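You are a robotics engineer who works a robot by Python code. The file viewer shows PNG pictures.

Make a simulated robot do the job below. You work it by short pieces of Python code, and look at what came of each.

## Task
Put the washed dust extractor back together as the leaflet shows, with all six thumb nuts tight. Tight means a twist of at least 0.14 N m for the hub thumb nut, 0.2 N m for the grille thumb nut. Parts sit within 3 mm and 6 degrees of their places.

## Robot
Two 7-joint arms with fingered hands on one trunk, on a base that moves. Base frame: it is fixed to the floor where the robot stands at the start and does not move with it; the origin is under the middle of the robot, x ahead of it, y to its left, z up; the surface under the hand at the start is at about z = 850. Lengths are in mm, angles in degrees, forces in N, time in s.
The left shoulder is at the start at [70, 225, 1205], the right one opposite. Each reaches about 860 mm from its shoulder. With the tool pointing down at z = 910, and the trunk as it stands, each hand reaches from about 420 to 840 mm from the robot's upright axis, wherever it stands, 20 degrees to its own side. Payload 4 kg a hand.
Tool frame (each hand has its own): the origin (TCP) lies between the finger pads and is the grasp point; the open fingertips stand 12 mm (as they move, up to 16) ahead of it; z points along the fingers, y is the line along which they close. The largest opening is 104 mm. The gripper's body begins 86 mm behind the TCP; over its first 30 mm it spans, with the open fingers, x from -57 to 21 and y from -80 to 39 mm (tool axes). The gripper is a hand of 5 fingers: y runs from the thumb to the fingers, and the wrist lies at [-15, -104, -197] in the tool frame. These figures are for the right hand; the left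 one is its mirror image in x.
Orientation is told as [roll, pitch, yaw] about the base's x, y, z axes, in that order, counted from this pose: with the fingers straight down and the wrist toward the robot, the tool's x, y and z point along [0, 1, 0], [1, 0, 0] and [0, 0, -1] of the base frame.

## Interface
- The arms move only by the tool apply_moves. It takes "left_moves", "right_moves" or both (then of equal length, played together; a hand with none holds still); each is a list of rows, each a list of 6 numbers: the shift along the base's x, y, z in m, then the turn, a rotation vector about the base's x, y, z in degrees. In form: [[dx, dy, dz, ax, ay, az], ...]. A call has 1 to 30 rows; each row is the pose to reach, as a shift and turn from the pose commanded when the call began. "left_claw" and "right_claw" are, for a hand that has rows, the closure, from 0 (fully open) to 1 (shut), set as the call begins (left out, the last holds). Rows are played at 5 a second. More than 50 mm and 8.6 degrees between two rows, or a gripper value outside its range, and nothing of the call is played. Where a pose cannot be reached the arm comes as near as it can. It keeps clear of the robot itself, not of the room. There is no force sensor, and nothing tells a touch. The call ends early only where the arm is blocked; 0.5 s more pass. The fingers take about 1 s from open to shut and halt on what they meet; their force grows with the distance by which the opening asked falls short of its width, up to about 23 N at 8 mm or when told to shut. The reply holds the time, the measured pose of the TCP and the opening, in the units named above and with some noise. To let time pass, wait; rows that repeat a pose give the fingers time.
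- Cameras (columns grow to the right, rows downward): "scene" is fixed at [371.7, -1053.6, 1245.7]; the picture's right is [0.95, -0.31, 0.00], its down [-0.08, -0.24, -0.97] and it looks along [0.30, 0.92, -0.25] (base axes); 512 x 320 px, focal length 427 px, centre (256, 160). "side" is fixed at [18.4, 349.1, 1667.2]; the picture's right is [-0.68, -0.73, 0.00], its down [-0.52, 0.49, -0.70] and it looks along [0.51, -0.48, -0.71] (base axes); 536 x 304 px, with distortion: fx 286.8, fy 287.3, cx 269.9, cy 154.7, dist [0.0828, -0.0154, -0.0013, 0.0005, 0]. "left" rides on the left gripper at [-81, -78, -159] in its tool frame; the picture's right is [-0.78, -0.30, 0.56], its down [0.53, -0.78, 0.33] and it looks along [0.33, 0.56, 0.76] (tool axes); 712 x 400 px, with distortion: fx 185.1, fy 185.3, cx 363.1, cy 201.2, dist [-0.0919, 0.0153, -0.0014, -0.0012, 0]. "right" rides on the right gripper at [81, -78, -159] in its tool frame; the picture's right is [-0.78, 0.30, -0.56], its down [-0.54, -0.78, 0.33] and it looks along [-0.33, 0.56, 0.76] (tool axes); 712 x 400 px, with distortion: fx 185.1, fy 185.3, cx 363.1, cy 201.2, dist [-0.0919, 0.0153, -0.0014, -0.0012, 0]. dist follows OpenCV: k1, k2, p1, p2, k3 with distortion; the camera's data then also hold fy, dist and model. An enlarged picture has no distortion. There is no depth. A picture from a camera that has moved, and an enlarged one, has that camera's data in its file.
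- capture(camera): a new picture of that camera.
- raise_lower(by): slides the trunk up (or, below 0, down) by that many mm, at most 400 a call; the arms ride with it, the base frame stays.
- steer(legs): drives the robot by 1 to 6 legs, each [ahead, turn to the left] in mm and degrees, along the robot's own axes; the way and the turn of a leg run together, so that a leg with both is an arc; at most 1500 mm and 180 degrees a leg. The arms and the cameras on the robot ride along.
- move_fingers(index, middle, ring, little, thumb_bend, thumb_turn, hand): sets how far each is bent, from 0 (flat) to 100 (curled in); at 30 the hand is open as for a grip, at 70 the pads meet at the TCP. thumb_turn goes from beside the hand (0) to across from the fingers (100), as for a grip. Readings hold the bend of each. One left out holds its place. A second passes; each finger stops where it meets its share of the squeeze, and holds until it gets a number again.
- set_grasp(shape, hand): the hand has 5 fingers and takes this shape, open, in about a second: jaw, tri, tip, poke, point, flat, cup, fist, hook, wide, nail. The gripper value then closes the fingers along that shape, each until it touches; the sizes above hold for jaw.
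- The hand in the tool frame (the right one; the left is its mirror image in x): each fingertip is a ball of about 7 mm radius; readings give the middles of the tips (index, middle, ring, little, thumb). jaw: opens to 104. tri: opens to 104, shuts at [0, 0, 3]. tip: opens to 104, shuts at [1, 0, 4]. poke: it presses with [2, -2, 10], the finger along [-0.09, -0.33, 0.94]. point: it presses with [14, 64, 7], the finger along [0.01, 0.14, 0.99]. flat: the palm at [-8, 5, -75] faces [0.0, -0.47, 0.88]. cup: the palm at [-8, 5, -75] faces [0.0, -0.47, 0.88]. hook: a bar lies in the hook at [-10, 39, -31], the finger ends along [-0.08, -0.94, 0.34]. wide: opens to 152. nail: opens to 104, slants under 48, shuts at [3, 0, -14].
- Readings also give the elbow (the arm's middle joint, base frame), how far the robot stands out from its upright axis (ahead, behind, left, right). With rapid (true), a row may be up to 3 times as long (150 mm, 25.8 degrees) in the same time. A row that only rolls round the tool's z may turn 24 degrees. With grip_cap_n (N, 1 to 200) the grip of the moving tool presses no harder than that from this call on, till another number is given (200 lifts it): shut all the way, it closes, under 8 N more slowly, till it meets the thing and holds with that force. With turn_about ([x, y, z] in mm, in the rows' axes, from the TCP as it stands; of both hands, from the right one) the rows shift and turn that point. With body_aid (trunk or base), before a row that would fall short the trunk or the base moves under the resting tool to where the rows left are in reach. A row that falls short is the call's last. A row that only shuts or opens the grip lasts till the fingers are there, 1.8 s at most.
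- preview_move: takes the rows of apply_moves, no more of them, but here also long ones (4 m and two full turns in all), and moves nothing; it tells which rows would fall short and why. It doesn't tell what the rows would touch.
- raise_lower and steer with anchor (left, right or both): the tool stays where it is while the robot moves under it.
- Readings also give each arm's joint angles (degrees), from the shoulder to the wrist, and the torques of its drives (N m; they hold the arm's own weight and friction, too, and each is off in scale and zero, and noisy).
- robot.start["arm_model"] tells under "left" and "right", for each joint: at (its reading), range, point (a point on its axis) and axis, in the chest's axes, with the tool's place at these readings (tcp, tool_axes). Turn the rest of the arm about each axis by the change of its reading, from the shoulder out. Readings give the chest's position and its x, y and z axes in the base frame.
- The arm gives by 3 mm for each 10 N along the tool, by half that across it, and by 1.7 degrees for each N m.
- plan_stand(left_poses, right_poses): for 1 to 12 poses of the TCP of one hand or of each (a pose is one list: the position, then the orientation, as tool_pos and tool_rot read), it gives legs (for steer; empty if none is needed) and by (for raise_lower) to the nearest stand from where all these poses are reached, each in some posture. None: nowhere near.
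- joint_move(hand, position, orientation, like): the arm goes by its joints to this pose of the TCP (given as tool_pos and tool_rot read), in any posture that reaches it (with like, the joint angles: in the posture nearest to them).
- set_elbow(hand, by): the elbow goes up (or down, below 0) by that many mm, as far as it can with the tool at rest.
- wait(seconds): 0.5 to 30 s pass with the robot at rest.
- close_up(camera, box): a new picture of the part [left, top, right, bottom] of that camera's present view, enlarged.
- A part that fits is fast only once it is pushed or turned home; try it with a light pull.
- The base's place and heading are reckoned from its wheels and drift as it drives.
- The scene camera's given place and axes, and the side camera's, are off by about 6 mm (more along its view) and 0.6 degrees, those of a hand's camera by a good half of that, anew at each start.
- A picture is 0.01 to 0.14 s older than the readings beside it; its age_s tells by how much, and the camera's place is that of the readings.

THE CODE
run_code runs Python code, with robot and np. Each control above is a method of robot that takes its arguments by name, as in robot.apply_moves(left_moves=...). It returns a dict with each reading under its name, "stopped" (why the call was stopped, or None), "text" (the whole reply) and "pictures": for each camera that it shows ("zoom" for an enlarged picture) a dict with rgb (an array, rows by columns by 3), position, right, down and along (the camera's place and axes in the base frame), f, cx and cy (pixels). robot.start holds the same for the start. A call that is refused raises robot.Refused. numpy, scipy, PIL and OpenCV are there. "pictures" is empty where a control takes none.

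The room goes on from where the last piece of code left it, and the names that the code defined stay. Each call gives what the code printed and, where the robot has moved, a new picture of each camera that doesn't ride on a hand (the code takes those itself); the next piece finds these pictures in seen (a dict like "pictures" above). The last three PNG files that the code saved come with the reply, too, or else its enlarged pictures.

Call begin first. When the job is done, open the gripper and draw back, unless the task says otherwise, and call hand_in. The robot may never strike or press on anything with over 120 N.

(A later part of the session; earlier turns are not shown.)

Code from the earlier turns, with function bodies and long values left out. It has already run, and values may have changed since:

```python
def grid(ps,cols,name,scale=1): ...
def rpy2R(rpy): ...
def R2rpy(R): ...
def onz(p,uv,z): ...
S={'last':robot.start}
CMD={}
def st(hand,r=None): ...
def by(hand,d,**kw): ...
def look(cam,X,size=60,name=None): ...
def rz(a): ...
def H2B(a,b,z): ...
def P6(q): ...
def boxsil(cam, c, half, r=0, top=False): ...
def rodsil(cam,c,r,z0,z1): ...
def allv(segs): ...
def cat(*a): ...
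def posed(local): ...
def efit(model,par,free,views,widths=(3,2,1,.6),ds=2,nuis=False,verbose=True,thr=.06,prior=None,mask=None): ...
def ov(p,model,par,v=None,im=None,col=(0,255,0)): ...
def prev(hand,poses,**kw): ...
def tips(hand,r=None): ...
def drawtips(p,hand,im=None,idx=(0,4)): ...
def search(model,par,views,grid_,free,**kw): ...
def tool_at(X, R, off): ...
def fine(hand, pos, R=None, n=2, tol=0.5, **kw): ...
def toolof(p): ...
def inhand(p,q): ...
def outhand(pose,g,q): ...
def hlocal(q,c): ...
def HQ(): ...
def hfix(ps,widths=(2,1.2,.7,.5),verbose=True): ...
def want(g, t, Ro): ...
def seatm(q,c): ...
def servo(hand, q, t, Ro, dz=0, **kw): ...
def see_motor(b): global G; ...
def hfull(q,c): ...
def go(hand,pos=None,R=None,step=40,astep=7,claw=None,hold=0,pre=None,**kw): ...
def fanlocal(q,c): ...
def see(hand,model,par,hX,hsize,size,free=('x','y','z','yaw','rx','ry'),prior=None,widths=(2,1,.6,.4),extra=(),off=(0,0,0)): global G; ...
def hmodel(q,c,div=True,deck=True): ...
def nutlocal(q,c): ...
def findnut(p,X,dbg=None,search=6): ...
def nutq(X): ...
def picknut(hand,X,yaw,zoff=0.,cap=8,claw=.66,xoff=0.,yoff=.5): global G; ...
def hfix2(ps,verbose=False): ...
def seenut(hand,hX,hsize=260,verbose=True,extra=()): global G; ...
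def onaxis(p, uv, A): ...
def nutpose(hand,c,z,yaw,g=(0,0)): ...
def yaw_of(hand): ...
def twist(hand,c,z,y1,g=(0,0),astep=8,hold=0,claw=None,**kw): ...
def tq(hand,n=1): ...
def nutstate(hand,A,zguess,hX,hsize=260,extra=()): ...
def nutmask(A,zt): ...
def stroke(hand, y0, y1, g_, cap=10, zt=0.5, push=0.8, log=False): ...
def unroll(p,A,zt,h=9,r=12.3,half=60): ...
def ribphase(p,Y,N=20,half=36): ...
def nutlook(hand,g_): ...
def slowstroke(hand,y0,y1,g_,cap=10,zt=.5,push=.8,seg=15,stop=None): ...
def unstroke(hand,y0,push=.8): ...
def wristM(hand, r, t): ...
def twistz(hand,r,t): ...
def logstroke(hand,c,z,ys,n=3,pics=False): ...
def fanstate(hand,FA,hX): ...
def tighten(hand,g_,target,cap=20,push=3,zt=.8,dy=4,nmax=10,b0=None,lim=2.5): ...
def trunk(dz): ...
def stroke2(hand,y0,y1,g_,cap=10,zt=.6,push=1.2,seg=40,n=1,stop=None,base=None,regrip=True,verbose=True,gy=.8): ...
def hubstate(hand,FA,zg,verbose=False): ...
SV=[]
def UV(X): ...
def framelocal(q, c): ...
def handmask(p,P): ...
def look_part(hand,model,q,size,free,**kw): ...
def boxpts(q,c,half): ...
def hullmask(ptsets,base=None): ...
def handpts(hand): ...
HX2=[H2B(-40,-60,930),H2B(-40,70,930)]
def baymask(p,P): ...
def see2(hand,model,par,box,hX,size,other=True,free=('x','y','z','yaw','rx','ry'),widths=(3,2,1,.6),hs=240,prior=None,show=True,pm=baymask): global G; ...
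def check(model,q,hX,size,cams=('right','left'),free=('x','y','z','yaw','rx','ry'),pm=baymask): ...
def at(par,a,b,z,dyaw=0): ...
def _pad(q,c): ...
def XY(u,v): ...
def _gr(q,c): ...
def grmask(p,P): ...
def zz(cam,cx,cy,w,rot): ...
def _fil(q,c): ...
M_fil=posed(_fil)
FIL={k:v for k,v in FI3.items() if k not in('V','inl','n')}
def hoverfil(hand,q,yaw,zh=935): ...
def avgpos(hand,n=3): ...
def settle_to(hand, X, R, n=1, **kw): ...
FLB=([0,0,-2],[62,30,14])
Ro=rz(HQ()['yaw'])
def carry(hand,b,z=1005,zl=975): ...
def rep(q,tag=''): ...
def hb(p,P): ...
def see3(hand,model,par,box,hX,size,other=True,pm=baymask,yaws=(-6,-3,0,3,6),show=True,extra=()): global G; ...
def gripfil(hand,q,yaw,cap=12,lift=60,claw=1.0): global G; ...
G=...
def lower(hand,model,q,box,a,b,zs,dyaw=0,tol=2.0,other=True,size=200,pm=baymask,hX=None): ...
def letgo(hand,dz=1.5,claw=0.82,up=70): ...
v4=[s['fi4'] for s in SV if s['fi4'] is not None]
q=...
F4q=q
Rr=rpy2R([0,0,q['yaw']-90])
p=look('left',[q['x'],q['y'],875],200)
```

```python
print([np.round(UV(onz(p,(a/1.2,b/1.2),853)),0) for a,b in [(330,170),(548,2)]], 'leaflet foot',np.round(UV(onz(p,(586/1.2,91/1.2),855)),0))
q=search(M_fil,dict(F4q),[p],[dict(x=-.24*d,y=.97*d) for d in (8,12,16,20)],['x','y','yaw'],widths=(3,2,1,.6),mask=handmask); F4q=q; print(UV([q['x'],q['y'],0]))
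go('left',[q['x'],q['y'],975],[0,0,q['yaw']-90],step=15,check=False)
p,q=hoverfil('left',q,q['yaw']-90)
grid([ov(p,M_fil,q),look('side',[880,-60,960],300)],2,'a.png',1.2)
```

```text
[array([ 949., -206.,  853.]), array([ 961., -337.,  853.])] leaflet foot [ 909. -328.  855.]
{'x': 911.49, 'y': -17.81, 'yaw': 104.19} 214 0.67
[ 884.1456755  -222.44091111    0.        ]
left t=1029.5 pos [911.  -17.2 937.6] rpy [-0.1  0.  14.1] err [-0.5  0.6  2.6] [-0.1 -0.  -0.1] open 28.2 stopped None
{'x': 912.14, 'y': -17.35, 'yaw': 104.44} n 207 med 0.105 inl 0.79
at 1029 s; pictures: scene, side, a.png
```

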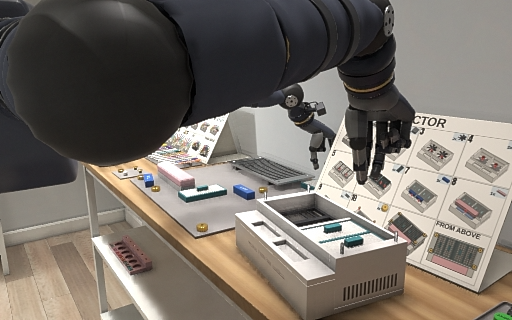

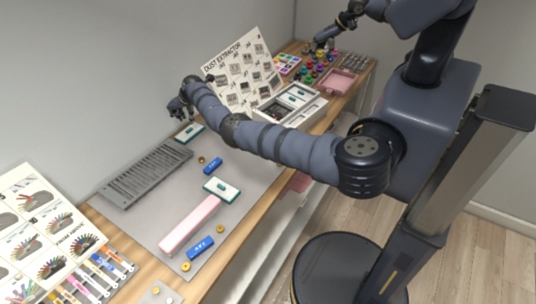

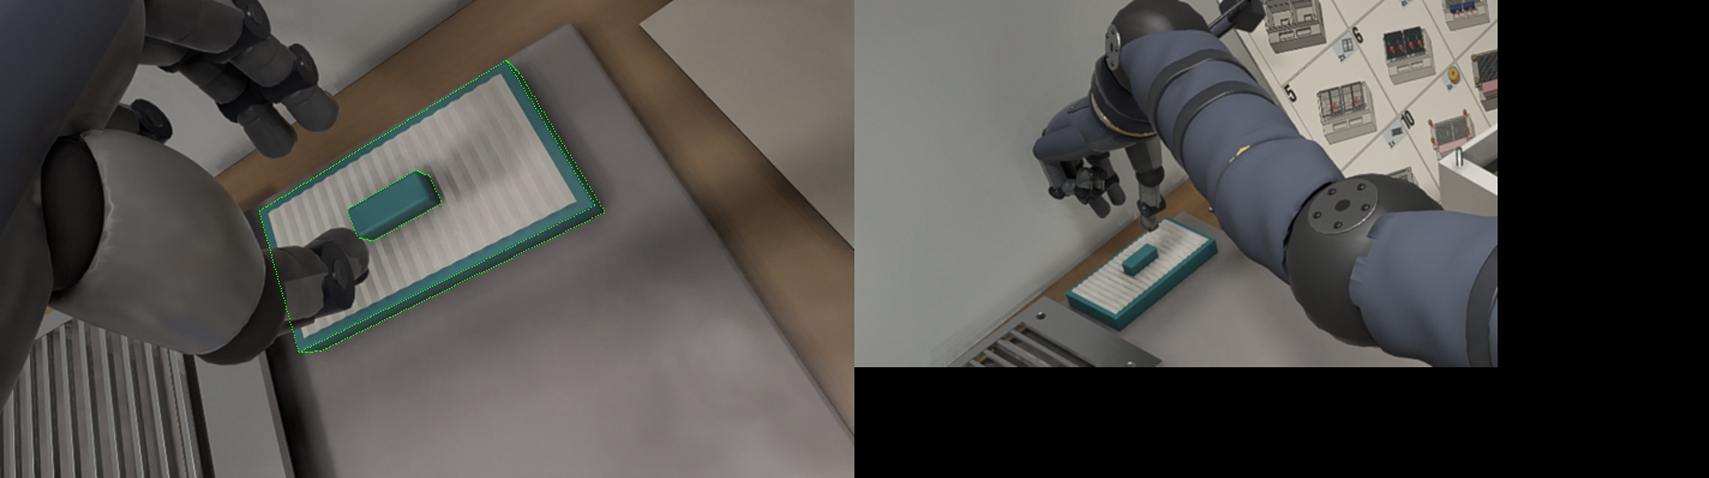

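```python
p,qh=gripfil('left',q,q['yaw']-90,cap=200,claw=0.94)
print(S['last']['left_fingertips'])
grid([ov(p,M_fil,qh),look('side',[880,-60,960],300)],2,'a.png',1.2)
pos,Rw=want(G,H2B(0,97.3,930),Ro); print(pos,R2rpy(Rw))
r=prev('left',[(np.array([760,-40,1015.]),rpy2R([0,0,5])),(np.array([690,-150,1015.]),rpy2R([0,0,-50])),(pos+[0,0,75],Rw),(pos,Rw)])
```

```text
left t=1033.5 pos [912.3 -16.2 886.3] rpy [-0.1  0.  14.1] err [ 0.5 -0.1  1.3] [-0.1 -0.  -0.3] open 28.2 stopped None
left t=1035.2 pos [912.4 -16.1 886.4] rpy [-0.1 -0.1 14.1] err [ 0.6 -0.   1.4] [-0.1 -0.1 -0.3] open 10.9 stopped None
left t=1037.9 pos [910.5 -17.7 945.7] rpy [-0.1  0.  14.1] err [-1.3 -1.6  0.7] [-0.1 -0.  -0.3] open 11.1 stopped None
{'x': 913.76, 'y': -17.66, 'z': 927.55, 'yaw': 104.11, 'rx': 4.53, 'ry': 1.22} 127 0.61
[-0.5  2.8 18.2]
[[-8.2, 12.2, 2.8], [8.1, 11.6, 2.8], [24.4, -4.8, -65.0], [37.5, -6.0, -71.4], [-0.6, -10.3, 2.1]]
[ 711.19090796 -293.01458014  947.93276964] [  1.07995838  -4.47750304 -84.21522149]
left every row is in reach
left fingertips at the last pose, as now bent (base frame): [[705.0, -306.0, 947.0], [721.0, -304.0, 947.0], [734.0, -280.0, 1014.0], [746.0, -278.0, 1020.0], [709.0, -283.0, 947.0]]
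at 1038 s; pictures: scene, side, a.png
```

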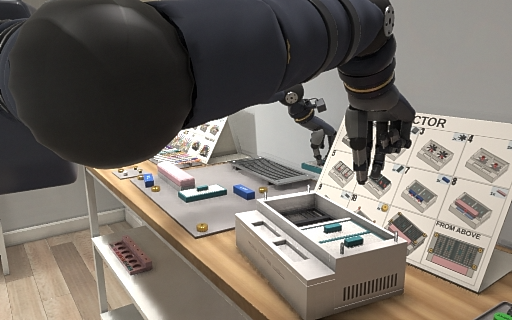

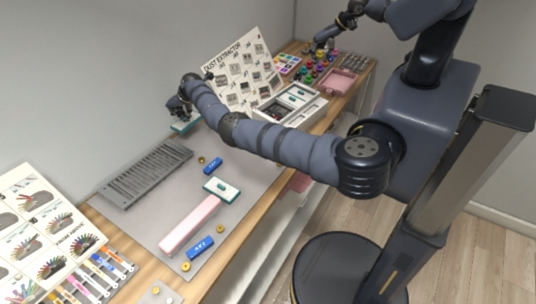

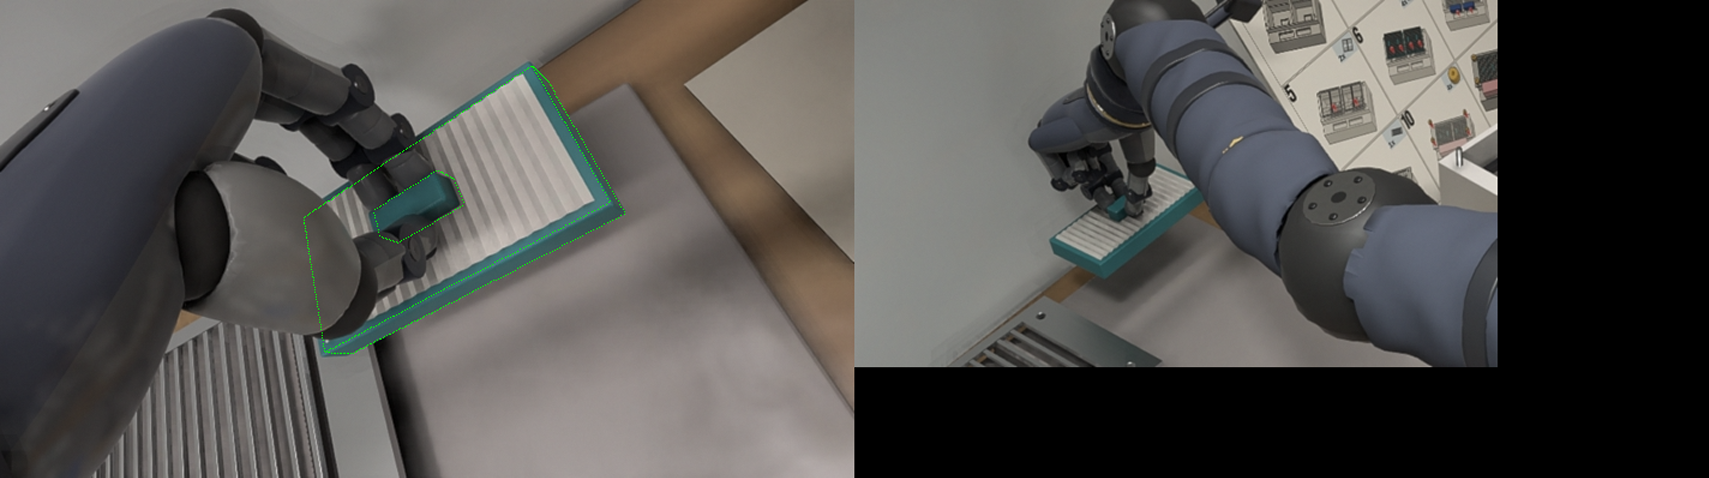

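```python
q0=dict(q,z=933.5,rx=0,ry=0,x=910.7,y=-18)
best=[]
for w in [(1.5,1,.6),(2,1,.6),(1,.6)]:
    for dy in (-2,0,2):
        for dx in (-1.5,0,1.5):
            r=efit(M_fil,dict(q0,yaw=q0['yaw']+dy,x=q0['x']+dx),['x','y','z','yaw','rx','ry'],[p],widths=w,mask=handmask,verbose=False); best.append((r['inl']*r['n'],r))
best.sort(key=lambda t:-t[0])
for s,r in best[:3]: print(round(s),{k:round(float(r[k]),2) for k in ['x','y','z','yaw','rx','ry']})
qh=best[0][1]; G=inhand(p,qh); print(G[0])
grid([ov(p,M_fil,qh)],1,'a.png',1.5)
```

```text
140 {'x': 912.38, 'y': -18.53, 'z': 932.1, 'yaw': 104.05, 'rx': 0.55, 'ry': 1.46}
135 {'x': 912.37, 'y': -18.54, 'z': 932.1, 'yaw': 104.1, 'rx': 0.54, 'ry': 1.52}
133 {'x': 912.41, 'y': -18.49, 'z': 931.89, 'yaw': 104.13, 'rx': 0.47, 'ry': 1.56}
[-1.01644462  1.22863024 13.65642614]
at 1038 s; pictures: a.png
```

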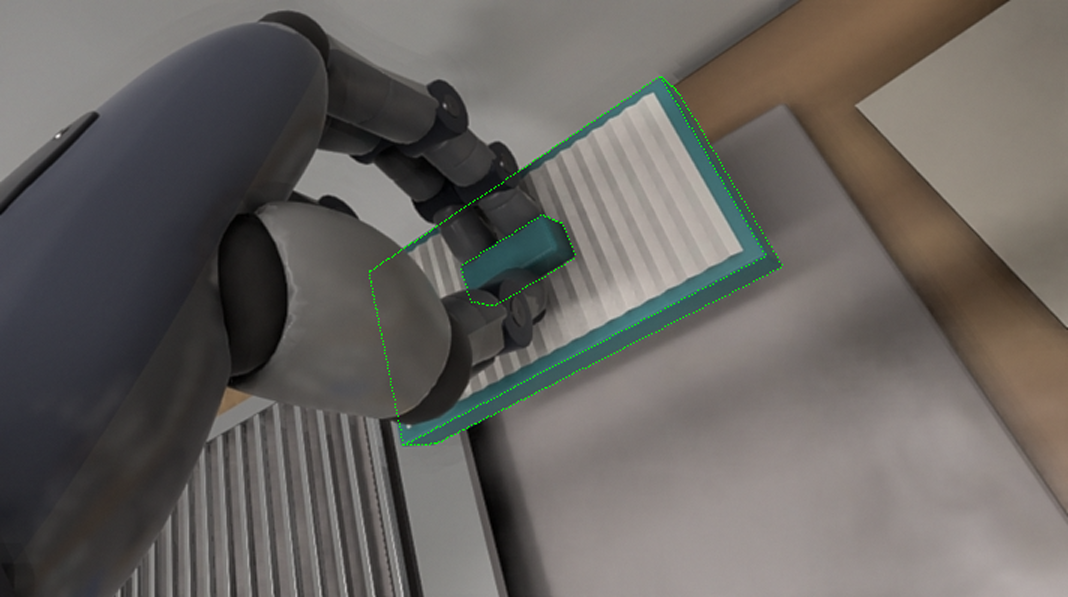

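```python
c0=CMD['left'][0].copy(); R0=CMD['left'][1]
go('left',c0-[0,0,45],R0,step=12,check=False); go('left',c0-[0,0,59],R0,step=4,hold=1,check=False); st('left')
go('left',CMD['left'][0],R0,claw=0.78,hold=4,check=False); st('left')
p=look('left',[q['x'],q['y'],875],170)
def multi(model,q0,views,free=('x','y','z','yaw','rx','ry'),mask=handmask,ws=((2,1,.6),(1,.6)),dys=(-2,0,2),dxy=((0,0),(1.5,0),(-1.5,0),(0,1.5),(0,-1.5)),prior=None):
    best=[]
    for w in ws:
        for dy in dys:
            for d in dxy:
                r=efit(model,dict(q0,yaw=q0['yaw']+dy,x=q0['x']+d[0],y=q0['y']+d[1]),list(free),views,widths=w,mask=mask,verbose=False,prior=prior); best.append((r['inl']*r['n'],r))
    best.sort(key=lambda t:-t[0]); r=best[0][1]
    print({k:round(float(r[k]),2) for k in free},r['n'],round(r['inl'],2)); return r
q1=multi(M_fil,dict(q,rx=0,ry=0),[p],free=('x','y','z','yaw'))
print(inhand(p,q1)[0])
grid([ov(p,M_fil,q1)],1,'a.png',1.5)
```

```text
left t=1040.9 pos [912.7 -16.6 886.7] rpy [-0.1  0.  14.1] err [ 0.9 -0.5  0.7] [-0.1 -0.  14.1] open 11.1 stopped None
left t=1042.9 pos [912.7 -16.6 886.9] rpy [-0.1  0.  14.1] err [ 0.9 -0.5  0.9] [-0.1 -0.  14.1] open 24.0 stopped None
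{'x': 912.18, 'y': -18.18, 'z': 872.01, 'yaw': 102.94} 116 0.49
[-2.29656418 -1.42527628 15.92277855]
at 1043 s; pictures: scene, side, a.png
```

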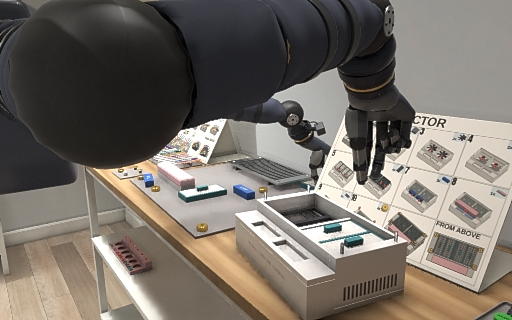

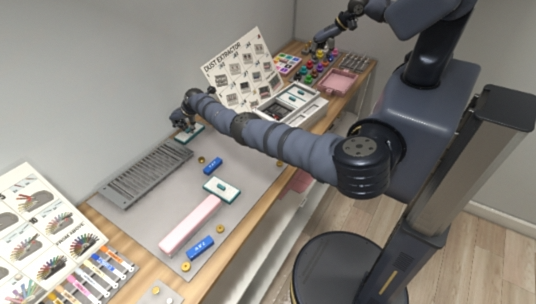

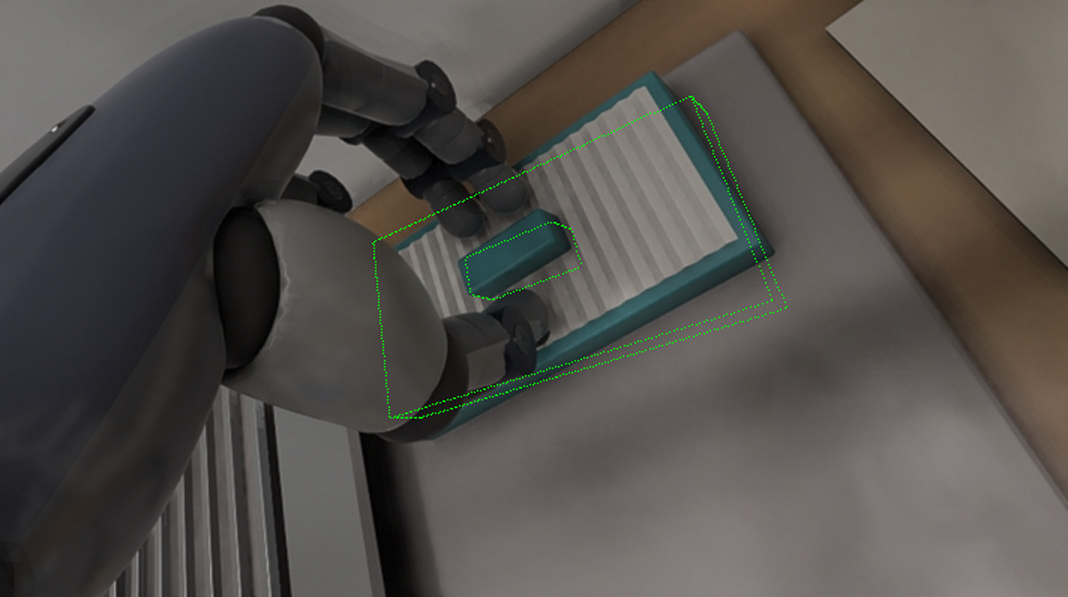

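```python
import types,dis,builtins
R0=np.array([[0,1,0],[1,0,0],[0,0,-1.]])
def gl(code):
    s=set(i.argval for i in dis.get_instructions(code) if i.opname=='LOAD_GLOBAL')
    for k in code.co_consts:
        if isinstance(k,types.CodeType): s|=gl(k)
    return s
use={}
for nme,fn in list(globals().items()):
    if isinstance(fn,types.FunctionType) and fn.__code__.co_filename.startswith('code'):
        codes=[fn.__code__]+[c_.cell_contents.__code__ for c_ in (fn.__closure__ or []) if isinstance(c_.cell_contents,types.FunctionType)]
        for cd in codes:
            for g_n in gl(cd):
                if g_n in globals() and not isinstance(globals()[g_n],(types.FunctionType,types.ModuleType,type)): use.setdefault(g_n,[]).append(nme)
for k,v in use.items(): print(k,type(globals()[k]).__name__,v[:8])
st('left')
```

```text
robot Robot ['zoom', 'play', 'go', 'cap', 'jm', 'prev', 'tq', 'trunk']
R0 ndarray ['rpy2R', 'R2rpy']
PIXOFF float ['ortho', 'patch', 'edgefit', 'planeview', 'efit', 'unroll']
AM dict ['fk', 'ik']
S dict ['upd', 'meas', 'st', 'play', 'tips', 'servo', 'see_motor', 'handmask']
CMD dict ['sync', 'st', 'rows_for', 'play', 'go', 'by', 'look', 'jm']
CAL dict ['corr', 'bundle', 'toolof']
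MOUNT dict ['curcam', 'look', 'full', '_look', 'hfix2', 'hullmask', 'baymask']
BASE dict ['curcam']
TG dict ['collect', 'bundle', 'redetect', 'report', 'bundle2']
OBS list ['collect', 'bundle', 'redetect', 'report', 'bundle2']
DBG list ['collect']
SZ dict ['_look']
NOM dict ['variant', 'avgraw', 'toolof']
HP dict ['H2B', 'B2H', 'hp', 'hlocal', 'HQ', 'see_motor', 'see', 'see2']
qL ndarray ['jm']
HPARTS dict ['hlocal']
HF dict ['M_house']
G tuple ['see_motor', 'see', 'picknut', 'seenut', 'see2', 'gripfil', 'carry', 'see3']
MO dict ['see_motor']
AX dict ['stroke', 'slowstroke', 'unstroke', 'tighten', 'stroke2']
Ro ndarray ['carry']
HX2 list ['lower']
left t=1042.9 pos [912.7 -16.6 886.9] rpy [-0.1  0.  14.1] err [ 0.9 -0.5  0.9] [-0.1 -0.  -0.3] open 24.0 stopped None
at 1043 s; pictures: none, as the robot has not moved
```

```python
p=look('left',[q['x'],q['y'],875],170)
q1=multi(M_fil,dict(q,rx=0,ry=0),[p],free=('x','y','z','yaw'))
g_=inhand(p,q1)[0]; print(g_)
dz=g_[2]-10.7
go('left',CMD['left'][0]-[0,0,dz],CMD['left'][1],hold=2,check=False); st('left')
p=look('left',[q['x'],q['y'],875],170)
q1=multi(M_fil,q1,[p],free=('x','y','z','yaw'),dys=(0,)); print(inhand(p,q1)[0])
go('left',CMD['left'][0],CMD['left'][1],claw=0.955,hold=3,check=False); st('left')
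by('left',[0,0,16],step=6,check=False); by('left',[0,0,44],step=15,hold=1,check=False); st('left')
p=look('left',[q['x'],q['y'],935],170)
qh=multi(M_fil,dict(q1,z=q1['z']+59.5),[p]); G=inhand(p,qh); print(G[0],S['last']['left_fingertips'])
grid([ov(p,M_fil,qh)],1,'a.png',1.5)
```

```text
{'x': 913.64, 'y': -17.4, 'z': 873.57, 'yaw': 105.78} 171 0.68
[-1.36359058  1.00292517 14.36733725]
left t=1044.0 pos [912.  -16.  886.6] rpy [-0.1 -0.1 14.1] err [0.2 0.1 4.3] [-0.1 -0.1 -0.3] open 22.3 stopped None
{'x': 913.24, 'y': -16.63, 'z': 873.59, 'yaw': 105.8} 163 0.74
[-0.96112733  0.90734429 12.54134534]
left t=1045.9 pos [912.2 -16.  886.2] rpy [-0.2 -0.1 14.1] err [0.4 0.1 3.9] [-0.2 -0.1 -0.3] open 8.9 stopped None
left t=1047.9 pos [912.8 -15.2 943.4] rpy [-0.1  0.  14.2] err [1.  0.9 1.1] [-0.1 -0.  -0.2] open 9.7 stopped None
{'x': 913.54, 'y': -16.5, 'z': 930.37, 'yaw': 104.76, 'rx': 0.08, 'ry': 0.33} 153 0.88
[-0.83717288  0.75448694 13.00768747] [[-9.4, 11.3, 3.7], [8.1, 10.8, 2.4], [25.1, -5.6, -65.3], [37.3, -6.0, -70.5], [0.0, -11.5, 2.2]]
at 1048 s; pictures: scene, side, a.png
```

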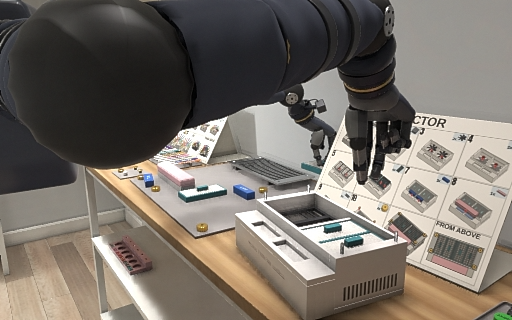

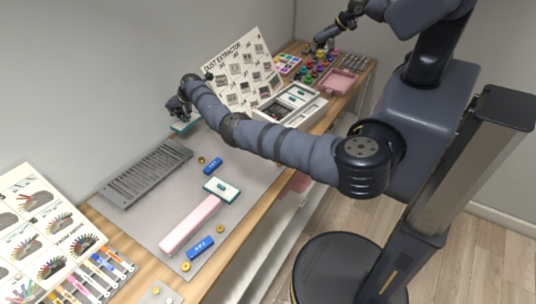

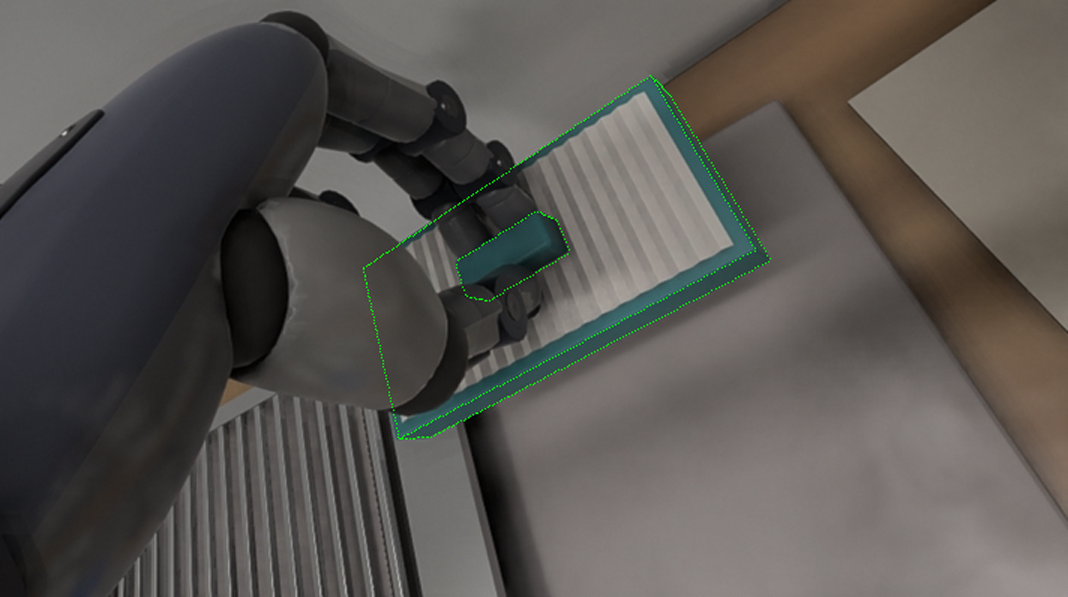

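```python
go('left',[860,-20,985],[0,0,14],step=20,check=False)
go('left',[760,-40,1015],[0,0,5],step=25,astep=5,check=False)
go('left',[690,-150,1018],[0,0,-50],step=25,astep=5,check=False)
carry('left',97.0,z=1005,zl=985)
vs,q=see3('left',M_fil,qh,FLB,HX2,200,yaws=(-2,0,2))
```

```text
left t=1056.4 pos [ 712.4 -296.4 1000. ] rpy [  0.3  -0.1 -84.9] err [0.2 0.3 2. ] [-0.1 -0.1 -0.1] open 10.0 stopped None
fix left [-0.6  0.4 -0.2  0.  -0.1  0. ] n719 0.53 | right [-0.9 -0.6  0.4 -0.  -0.   0. ] n524 0.66
  fit [ -0.08  97.72 987.84] yaw 0.49 rx 0.4 ry -0.9 n 379 inl 0.56
  in hand [-1.1  0.7 12.5] open 10.0
at 1056 s; pictures: scene, side, a.png
```

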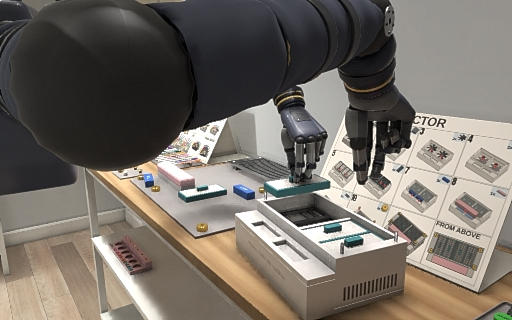

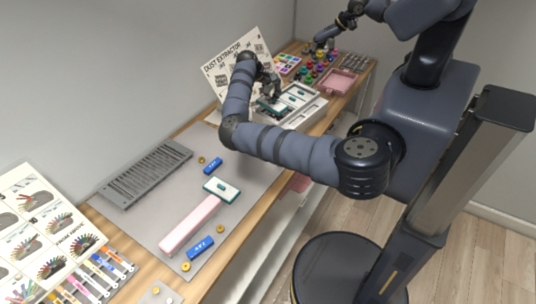

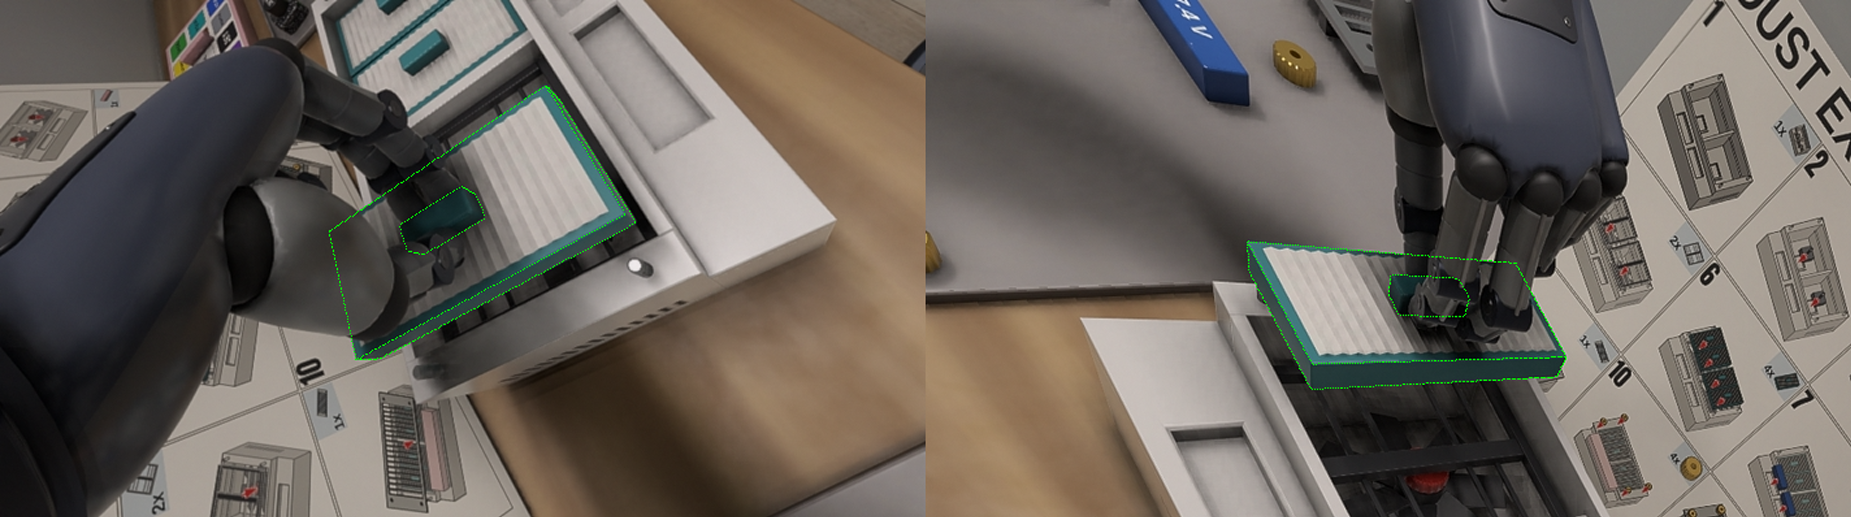

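```python
ok,q=lower('left',M_fil,q,FLB,0,96.2,[965,952],tol=3)
if ok: ok,q=lower('left',M_fil,q,FLB,0,97.2,[938,931.5],tol=2.5)
```

```text
left t=1058.4 pos [ 712.5 -297.5  977.5] rpy [ -0.8  -0.6 -85.4] err [-0.1  0.6  2.4] [-0.2  0.1 -0.2] open 10.0 stopped None
fix left [ 0.3 -0.1 -0.4  0.1 -0.  -0. ] n626 0.45 | right [-1.  -0.7  0.4 -0.  -0.  -0. ] n533 0.67
  fit [ -0.06  96.26 963.25] yaw -0.06 rx -0.2 ry 0.5 n 381 inl 0.58
  in hand [-1.3  0.8 12.8] open 10.0
left t=1059.5 pos [ 711.4 -298.5  965.4] rpy [ -0.1  -0.3 -85.4] err [-1.2 -0.3  1.5] [-0.1 -0.1 -0.2] open 10.0 stopped None
fix left [-0.1  0.6 -0.4 -0.  -0.1 -0. ] n614 0.47 | right [-0.9 -0.7  0.3 -0.  -0.  -0. ] n551 0.60
  fit [ -0.43  96.3  952.74] yaw -0.12 rx 0.2 ry -0.6 n 329 inl 0.58
  in hand [-1.2  0.9 12.4] open 10.0
left t=1060.9 pos [ 713.7 -296.7  950.4] rpy [ -0.9  -0.5 -85.1] err [0.6 0.5 1.3] [-0.1  0.1 -0. ] open 10.0 stopped None
fix left [-0.5  0.5 -0.5  0.1  0.1  0.1] n625 0.41 | right [-0.8 -0.6  0.4 -0.  -0.  -0. ] n592 0.69
  fit [  0.95  97.85 937.85] yaw 0.48 rx 0.1 ry 0.6 n 288 inl 0.60
  in hand [-0.9  1.  12.8] open 10.0
left t=1061.8 pos [ 712.5 -297.5  945.5] rpy [ -0.3  -0.5 -85.7] err [0.4 0.4 2.7] [-0.   0.1 -0.1] open 10.0 stopped None
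fix left [-0.7  0.4 -0.8  0.  -0.1  0. ] n609 0.46 | right [-0.8 -0.6  0.4 -0.  -0.  -0. ] n592 0.64
  fit [ -0.52  96.46 932.27] yaw -0.29 rx -0.2 ry -0.1 n 205 inl 0.72
  in hand [-1.   0.9 12.6] open 10.0
at 1062 s; pictures: scene, side, a.png
```

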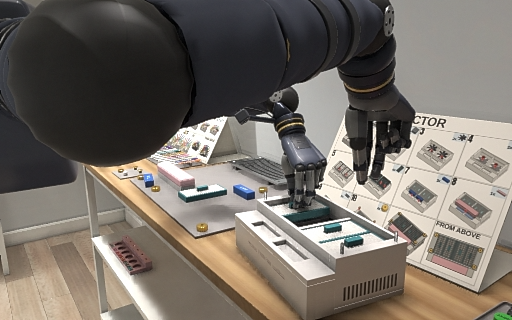

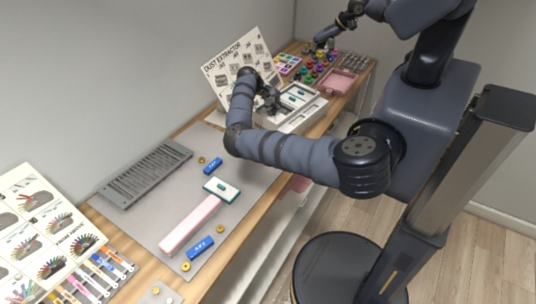

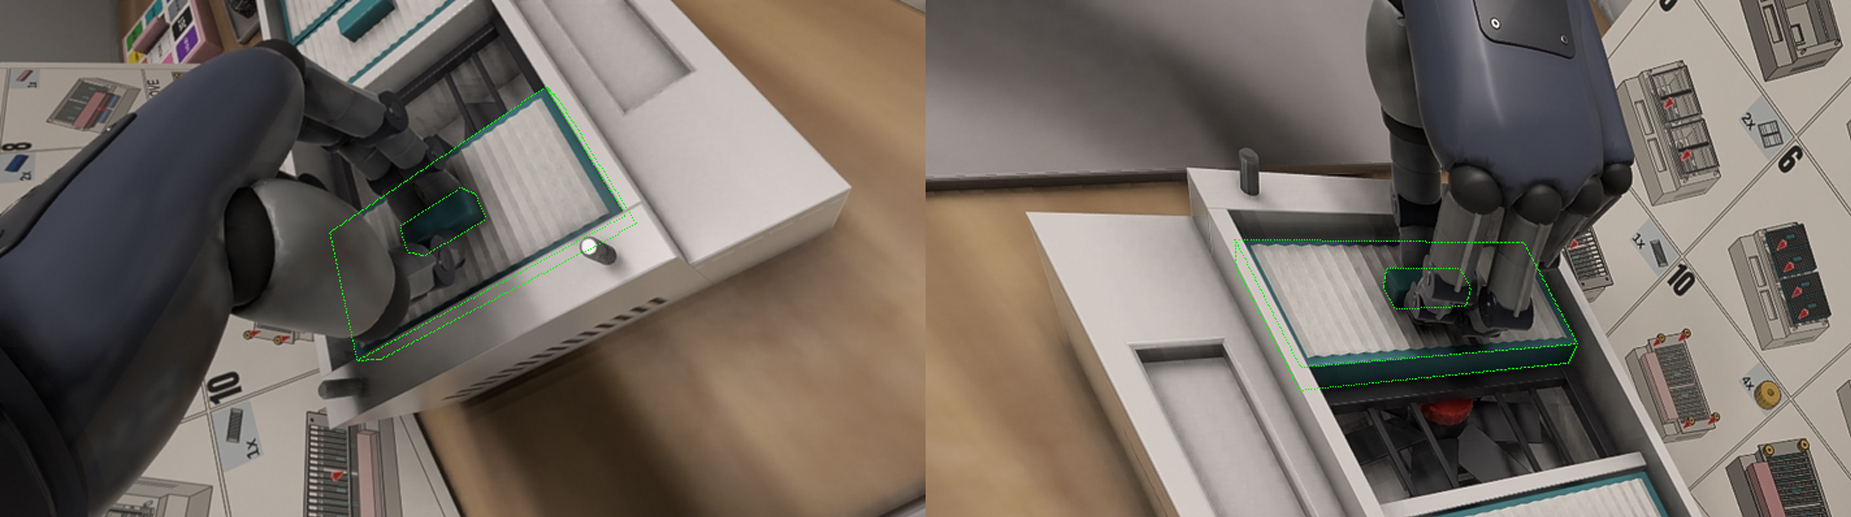

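```python
by('left',[0.3,0.7,-0.3],hold=1,check=False)
letgo('left',dz=1.7)
go('left',[700,-200,1060],[0,0,-50],check=False,hold=1)
r=check(M_fil,at(FIL,0,97,930.8),HX2,200)
go('left',[640,120,1060],[0,0,-20],check=False,hold=1)
p=look('left',[584,60,875],200)
q=search(M_fil,dict(FIL,x=584,y=60),[p],[dict(x=dx,y=dy) for dx in(-6,0,6) for dy in (-6,0,6)],['x','y','yaw'],widths=(3,2,1,.6),mask=handmask); F1q=q
grid([ov(p,M_fil,q)],1,'b.png',1)
```

```text
left t=1063.1 pos [ 711.8 -297.4  943.4] rpy [ -0.3  -0.4 -85.5] err [-0.6 -0.2  2.6] [0.1 0.1 0.1] open 9.6 stopped None
left t=1064.9 pos [ 711.7 -297.8  943.5] rpy [ -0.2  -0.5 -85.7] err [-0.7 -0.6  2.7] [ 0.  -0.  -0.1] open 18.9 stopped None
[ -0.22  97.31 930.8 ] yaw -1.20 rx 0.3 ry -0.1 n 276 inl 0.92
{'x': 584.31, 'y': 56.26, 'yaw': 13.27} 150 0.6
at 1072 s; pictures: scene, side, a.png, b.png
```

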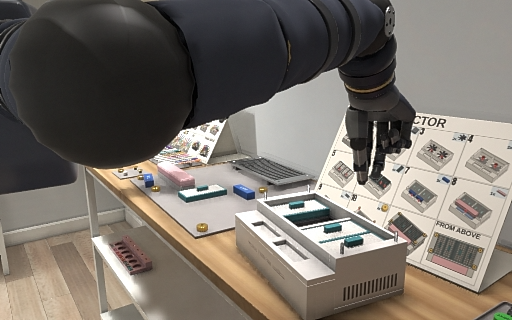

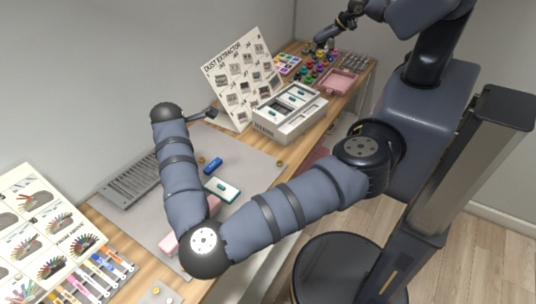

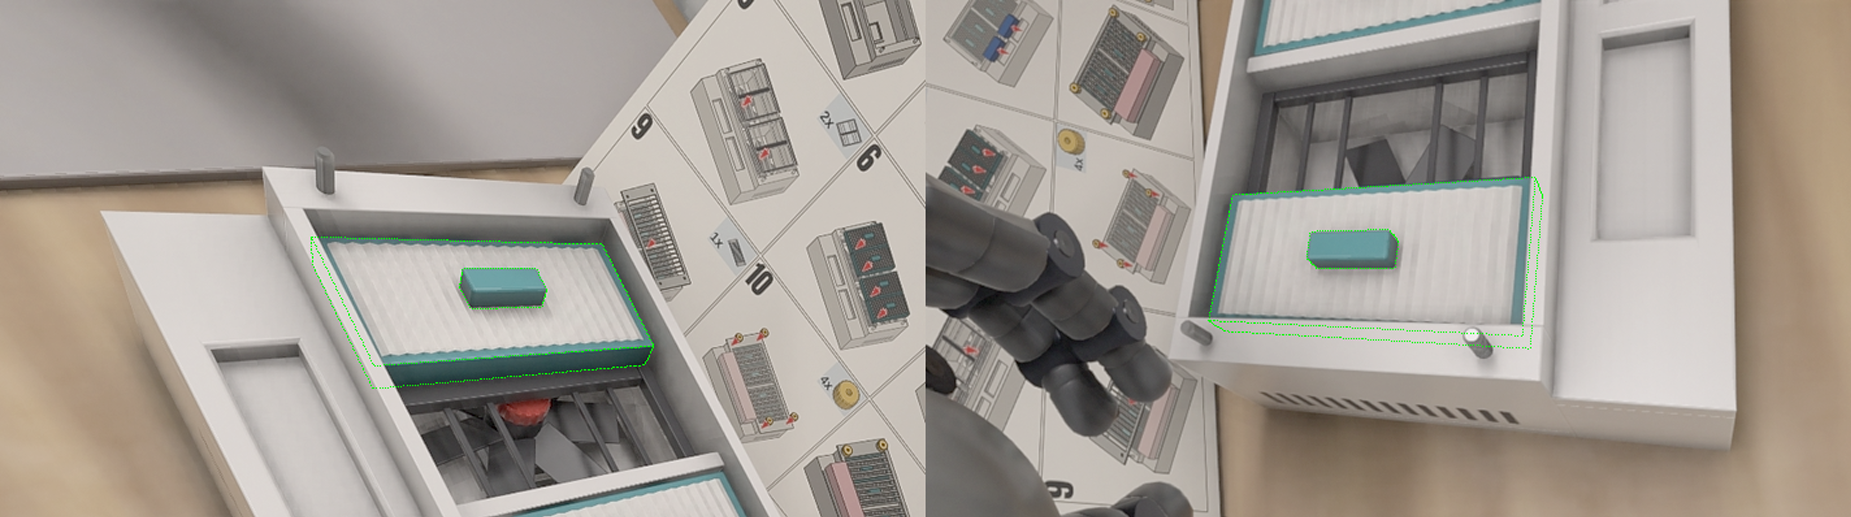

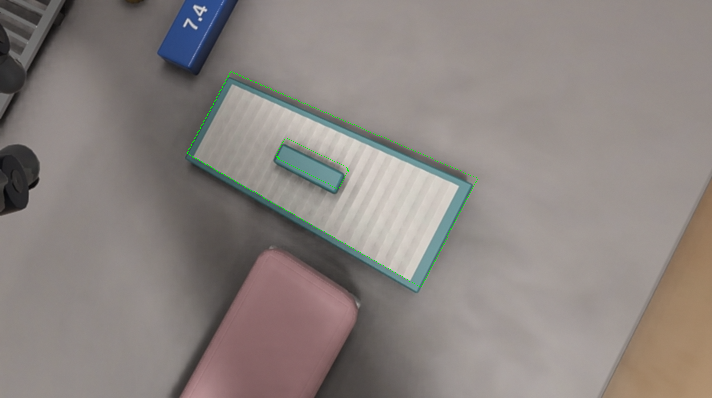

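```python
go('left',[600,380,1080],[0,0,10],check=False)
F1q=dict(F1q,x=583.7,y=59.3)
r=prev('right',[(np.array([660,-400,1060.]),rpy2R([0,0,80])),(np.array([584,59,1010.]),rpy2R([0,0,103.3])),(np.array([584,59,885.]),rpy2R([0,0,103.3]))])
go('right',[660,-400,1060],[0,0,80],claw=0.72,check=False); go('right',[584,59,1010],[0,0,103.3],check=False)
go('right',[584,59,945],[0,0,103.3],check=False,hold=2); st('right')
p=look('right',[584,59,875],170)
q=multi(M_fil,F1q,[p],free=('x','y','yaw'),dys=(0,))
grid([ov(p,M_fil,q),look('scene',[q['x'],q['y'],900],200)],2,'a.png',1.2)
```

```text
right every row is in reach
right fingertips at the last pose, as now bent (base frame): [[572.0, 71.0, 881.0], [588.0, 76.0, 880.0], [610.0, 57.0, 939.0], [621.0, 58.0, 946.0], [588.0, 41.0, 882.0]]
right t=1079.1 pos [585.   56.6 942.8] rpy [  0.    0.  103.5] err [ 1.  -2.4 -2.2] [0.  0.  0.2] open 25.3 stopped None
{'x': 582.5, 'y': 59.5, 'yaw': 13.33} 213 0.77
at 1079 s; pictures: scene, side, a.png
```

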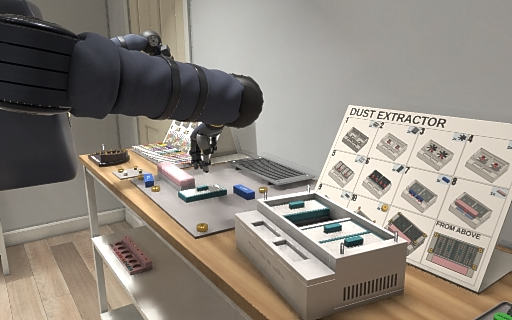

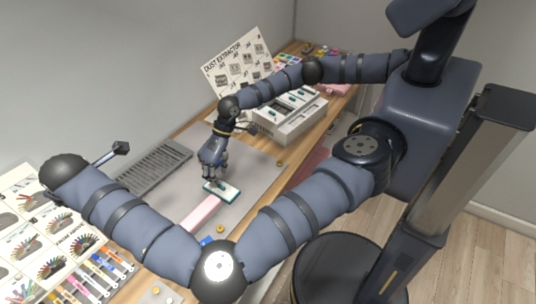

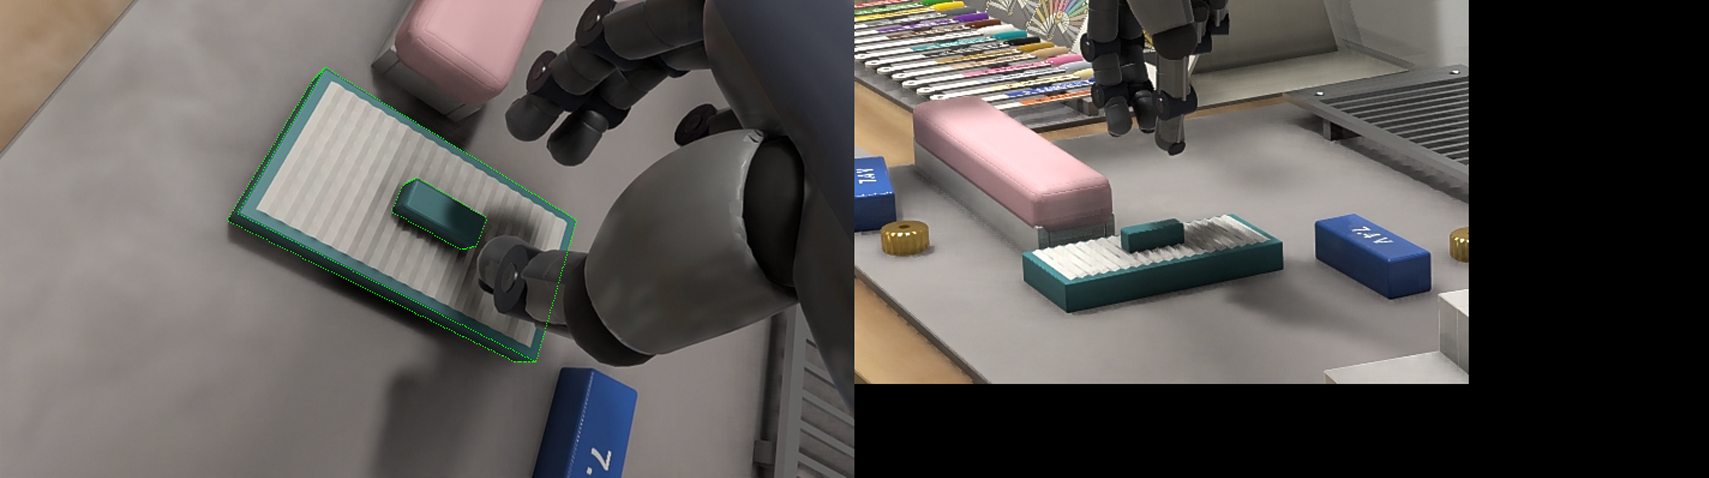

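```python
def gripfil(hand,q,yaw,cap=200,lift=60,claw=0.945):
    global G
    X=np.array([q['x'],q['y'],886.2]); R=[0,0,yaw]
    go(hand,X+[0,0,16],R,step=15,hold=1,check=False)
    settle_to(hand,X,R,step=5); st(hand)
    go(hand,CMD[hand][0],R,claw=claw,hold=3,grip_cap_n=cap,check=False); st(hand)
    go(hand,CMD[hand][0]+[0,0,16],R,step=6,check=False); go(hand,CMD[hand][0]+[0,0,lift-16],R,step=15,hold=1,check=False); st(hand)
    p=look(hand,[q['x'],q['y'],875+lift],170)
    q2=multi(M_fil,dict(q,z=q['z']+lift-1,rx=0,ry=0),[p])
    G=inhand(p,q2); print(np.round(G[0],1))
    return p,q2
p,qh=gripfil('right',q,q['yaw']+90)
grid([ov(p,M_fil,qh)],1,'b.png',1)
if abs(G[0][2]-12)<2 and 8<S['last']['right_opening']<12:
    carry('right',34.9)
    go('left',[690,150,1080],[0,0,-10],check=False); go('left',[700,-40,1090],[0,0,-25],check=False,hold=1)
    vs,q=see3('right',M_fil,qh,FLB,HX2,200,yaws=(-2,0,2))
```

```text
right t=1082.3 pos [582.2  58.2 885.3] rpy [  0.    0.  103.5] err [-0.5 -1.2 -1.9] [0.  0.  0.2] open 25.1 stopped None
right t=1083.6 pos [582.3  58.  884.8] rpy [  0.    0.  103.5] err [-0.4 -1.4 -2.4] [0.  0.  0.2] open 10.3 stopped None
right t=1085.8 pos [584.3  57.9 946.1] rpy [ -0.1   0.  103.5] err [ 1.6 -1.5 -1.1] [ 0.  -0.1  0.2] open 10.4 stopped None
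{'x': 584.28, 'y': 57.98, 'z': 934.24, 'yaw': 11.02, 'rx': -1.66, 'ry': -0.05} 152 0.88
[-1.   0.2 11.2]
right t=1091.4 pos [ 717.  -361.2  986.3] rpy [-0.1 -1.6 98.3] err [ 0.2 -1.2  0.1] [-0.  -0.   0.2] open 10.2 stopped None
fix right [-0.3 -1.5 -0.8  0.  -0.  -0.1] n496 0.77 | left [ 0.   0.5  0.1  0.  -0.1 -0.1] n432 0.68
  fit [ -0.21  32.33 973.19] yaw 1.10 rx 0.8 ry -0.9 n 379 inl 0.55
  in hand [-1.4  0.3 11.8] open 10.2
at 1095 s; pictures: scene, side, b.png, a.png
```

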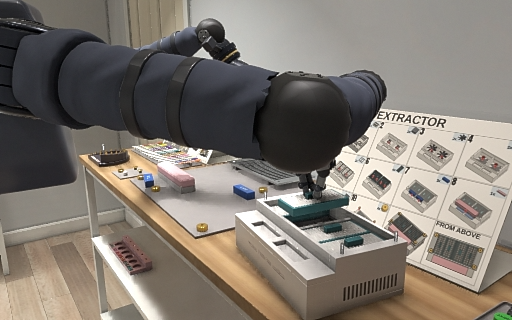

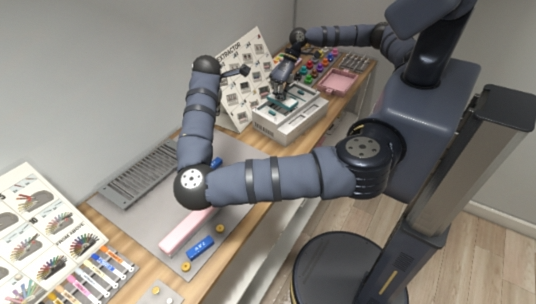

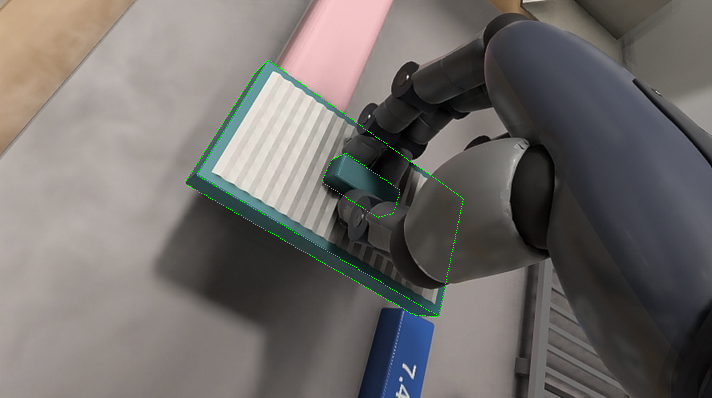

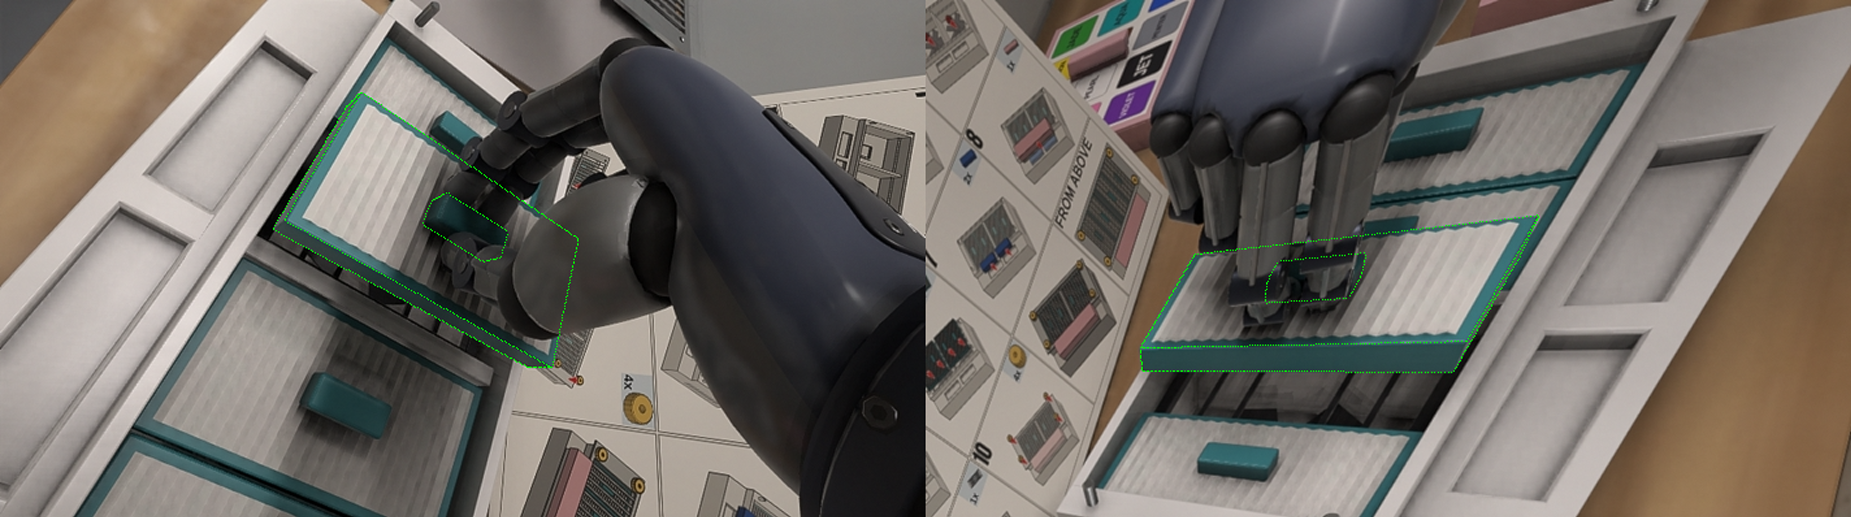

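```python
ok,q=lower('right',M_fil,q,FLB,0,35.3,[964,951.5,943,932],dyaw=-0.5,tol=2.5)
```

```text
right t=1095.9 pos [ 716.  -358.4  976. ] rpy [ 0.9 -0.7 96.7] err [-0.8 -1.6 -1.1] [-0.1  0.1  0.2] open 9.9 stopped None
fix right [ 0.4 -0.7 -0.4  0.1 -0.1 -0. ] n476 0.73 | left [ 0.   0.9  0.4 -0.  -0.1 -0.1] n431 0.68
  fit [  0.33  35.16 963.56] yaw -1.03 rx 0.6 ry 0.5 n 372 inl 0.54
  in hand [-1.6 -0.  12.1] open 9.9
right t=1097.6 pos [ 716.6 -357.9  963.4] rpy [ 0.5 -0.2 97. ] err [ 0.2 -1.3 -1.6] [ 0.   0.2 -0. ] open 9.0 stopped None
fix right [-0.5  0.2 -0.5 -0.1 -0.1  0. ] n407 0.73 | left [ 0.2  0.9  0.4 -0.  -0.  -0. ] n428 0.73
  fit [ -0.03  35.58 950.84] yaw -0.51 rx 0.5 ry 0.2 n 356 inl 0.64
  in hand [-1.  -0.  11.6] open 9.0
right t=1098.9 pos [ 717.1 -358.4  956.7] rpy [ 0.2  0.5 97. ] err [ 0.7 -1.6 -0.5] [-0.2  0.1 -0. ] open 8.6 stopped None
fix right [-0.3  0.2 -0.3 -0.1 -0.   0. ] n366 0.83 | left [ 0.2  1.   0.4 -0.  -0.  -0.1] n420 0.72
  fit [  0.32  35.39 943.24] yaw -0.95 rx -0.3 ry -0.2 n 317 inl 0.63
  in hand [-1.4 -0.1 12.1] open 8.6
right t=1100.4 pos [ 716.1 -357.6  945.1] rpy [ 0.   0.1 97.5] err [ 0.  -0.6 -0.8] [ 0.  -0.3  0. ] open 8.9 stopped None
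fix right [ 0.4 -0.1 -0.9 -0.  -0.   0. ] n342 0.82 | left [ 0.1  1.   0.3 -0.  -0.1 -0.1] n424 0.70
  fit [ -0.07  35.86 931.58] yaw -0.62 rx 0.2 ry 0.2 n 223 inl 0.65
  in hand [-1.2 -0.  11.7] open 8.9
at 1100 s; pictures: scene, side, a.png
```

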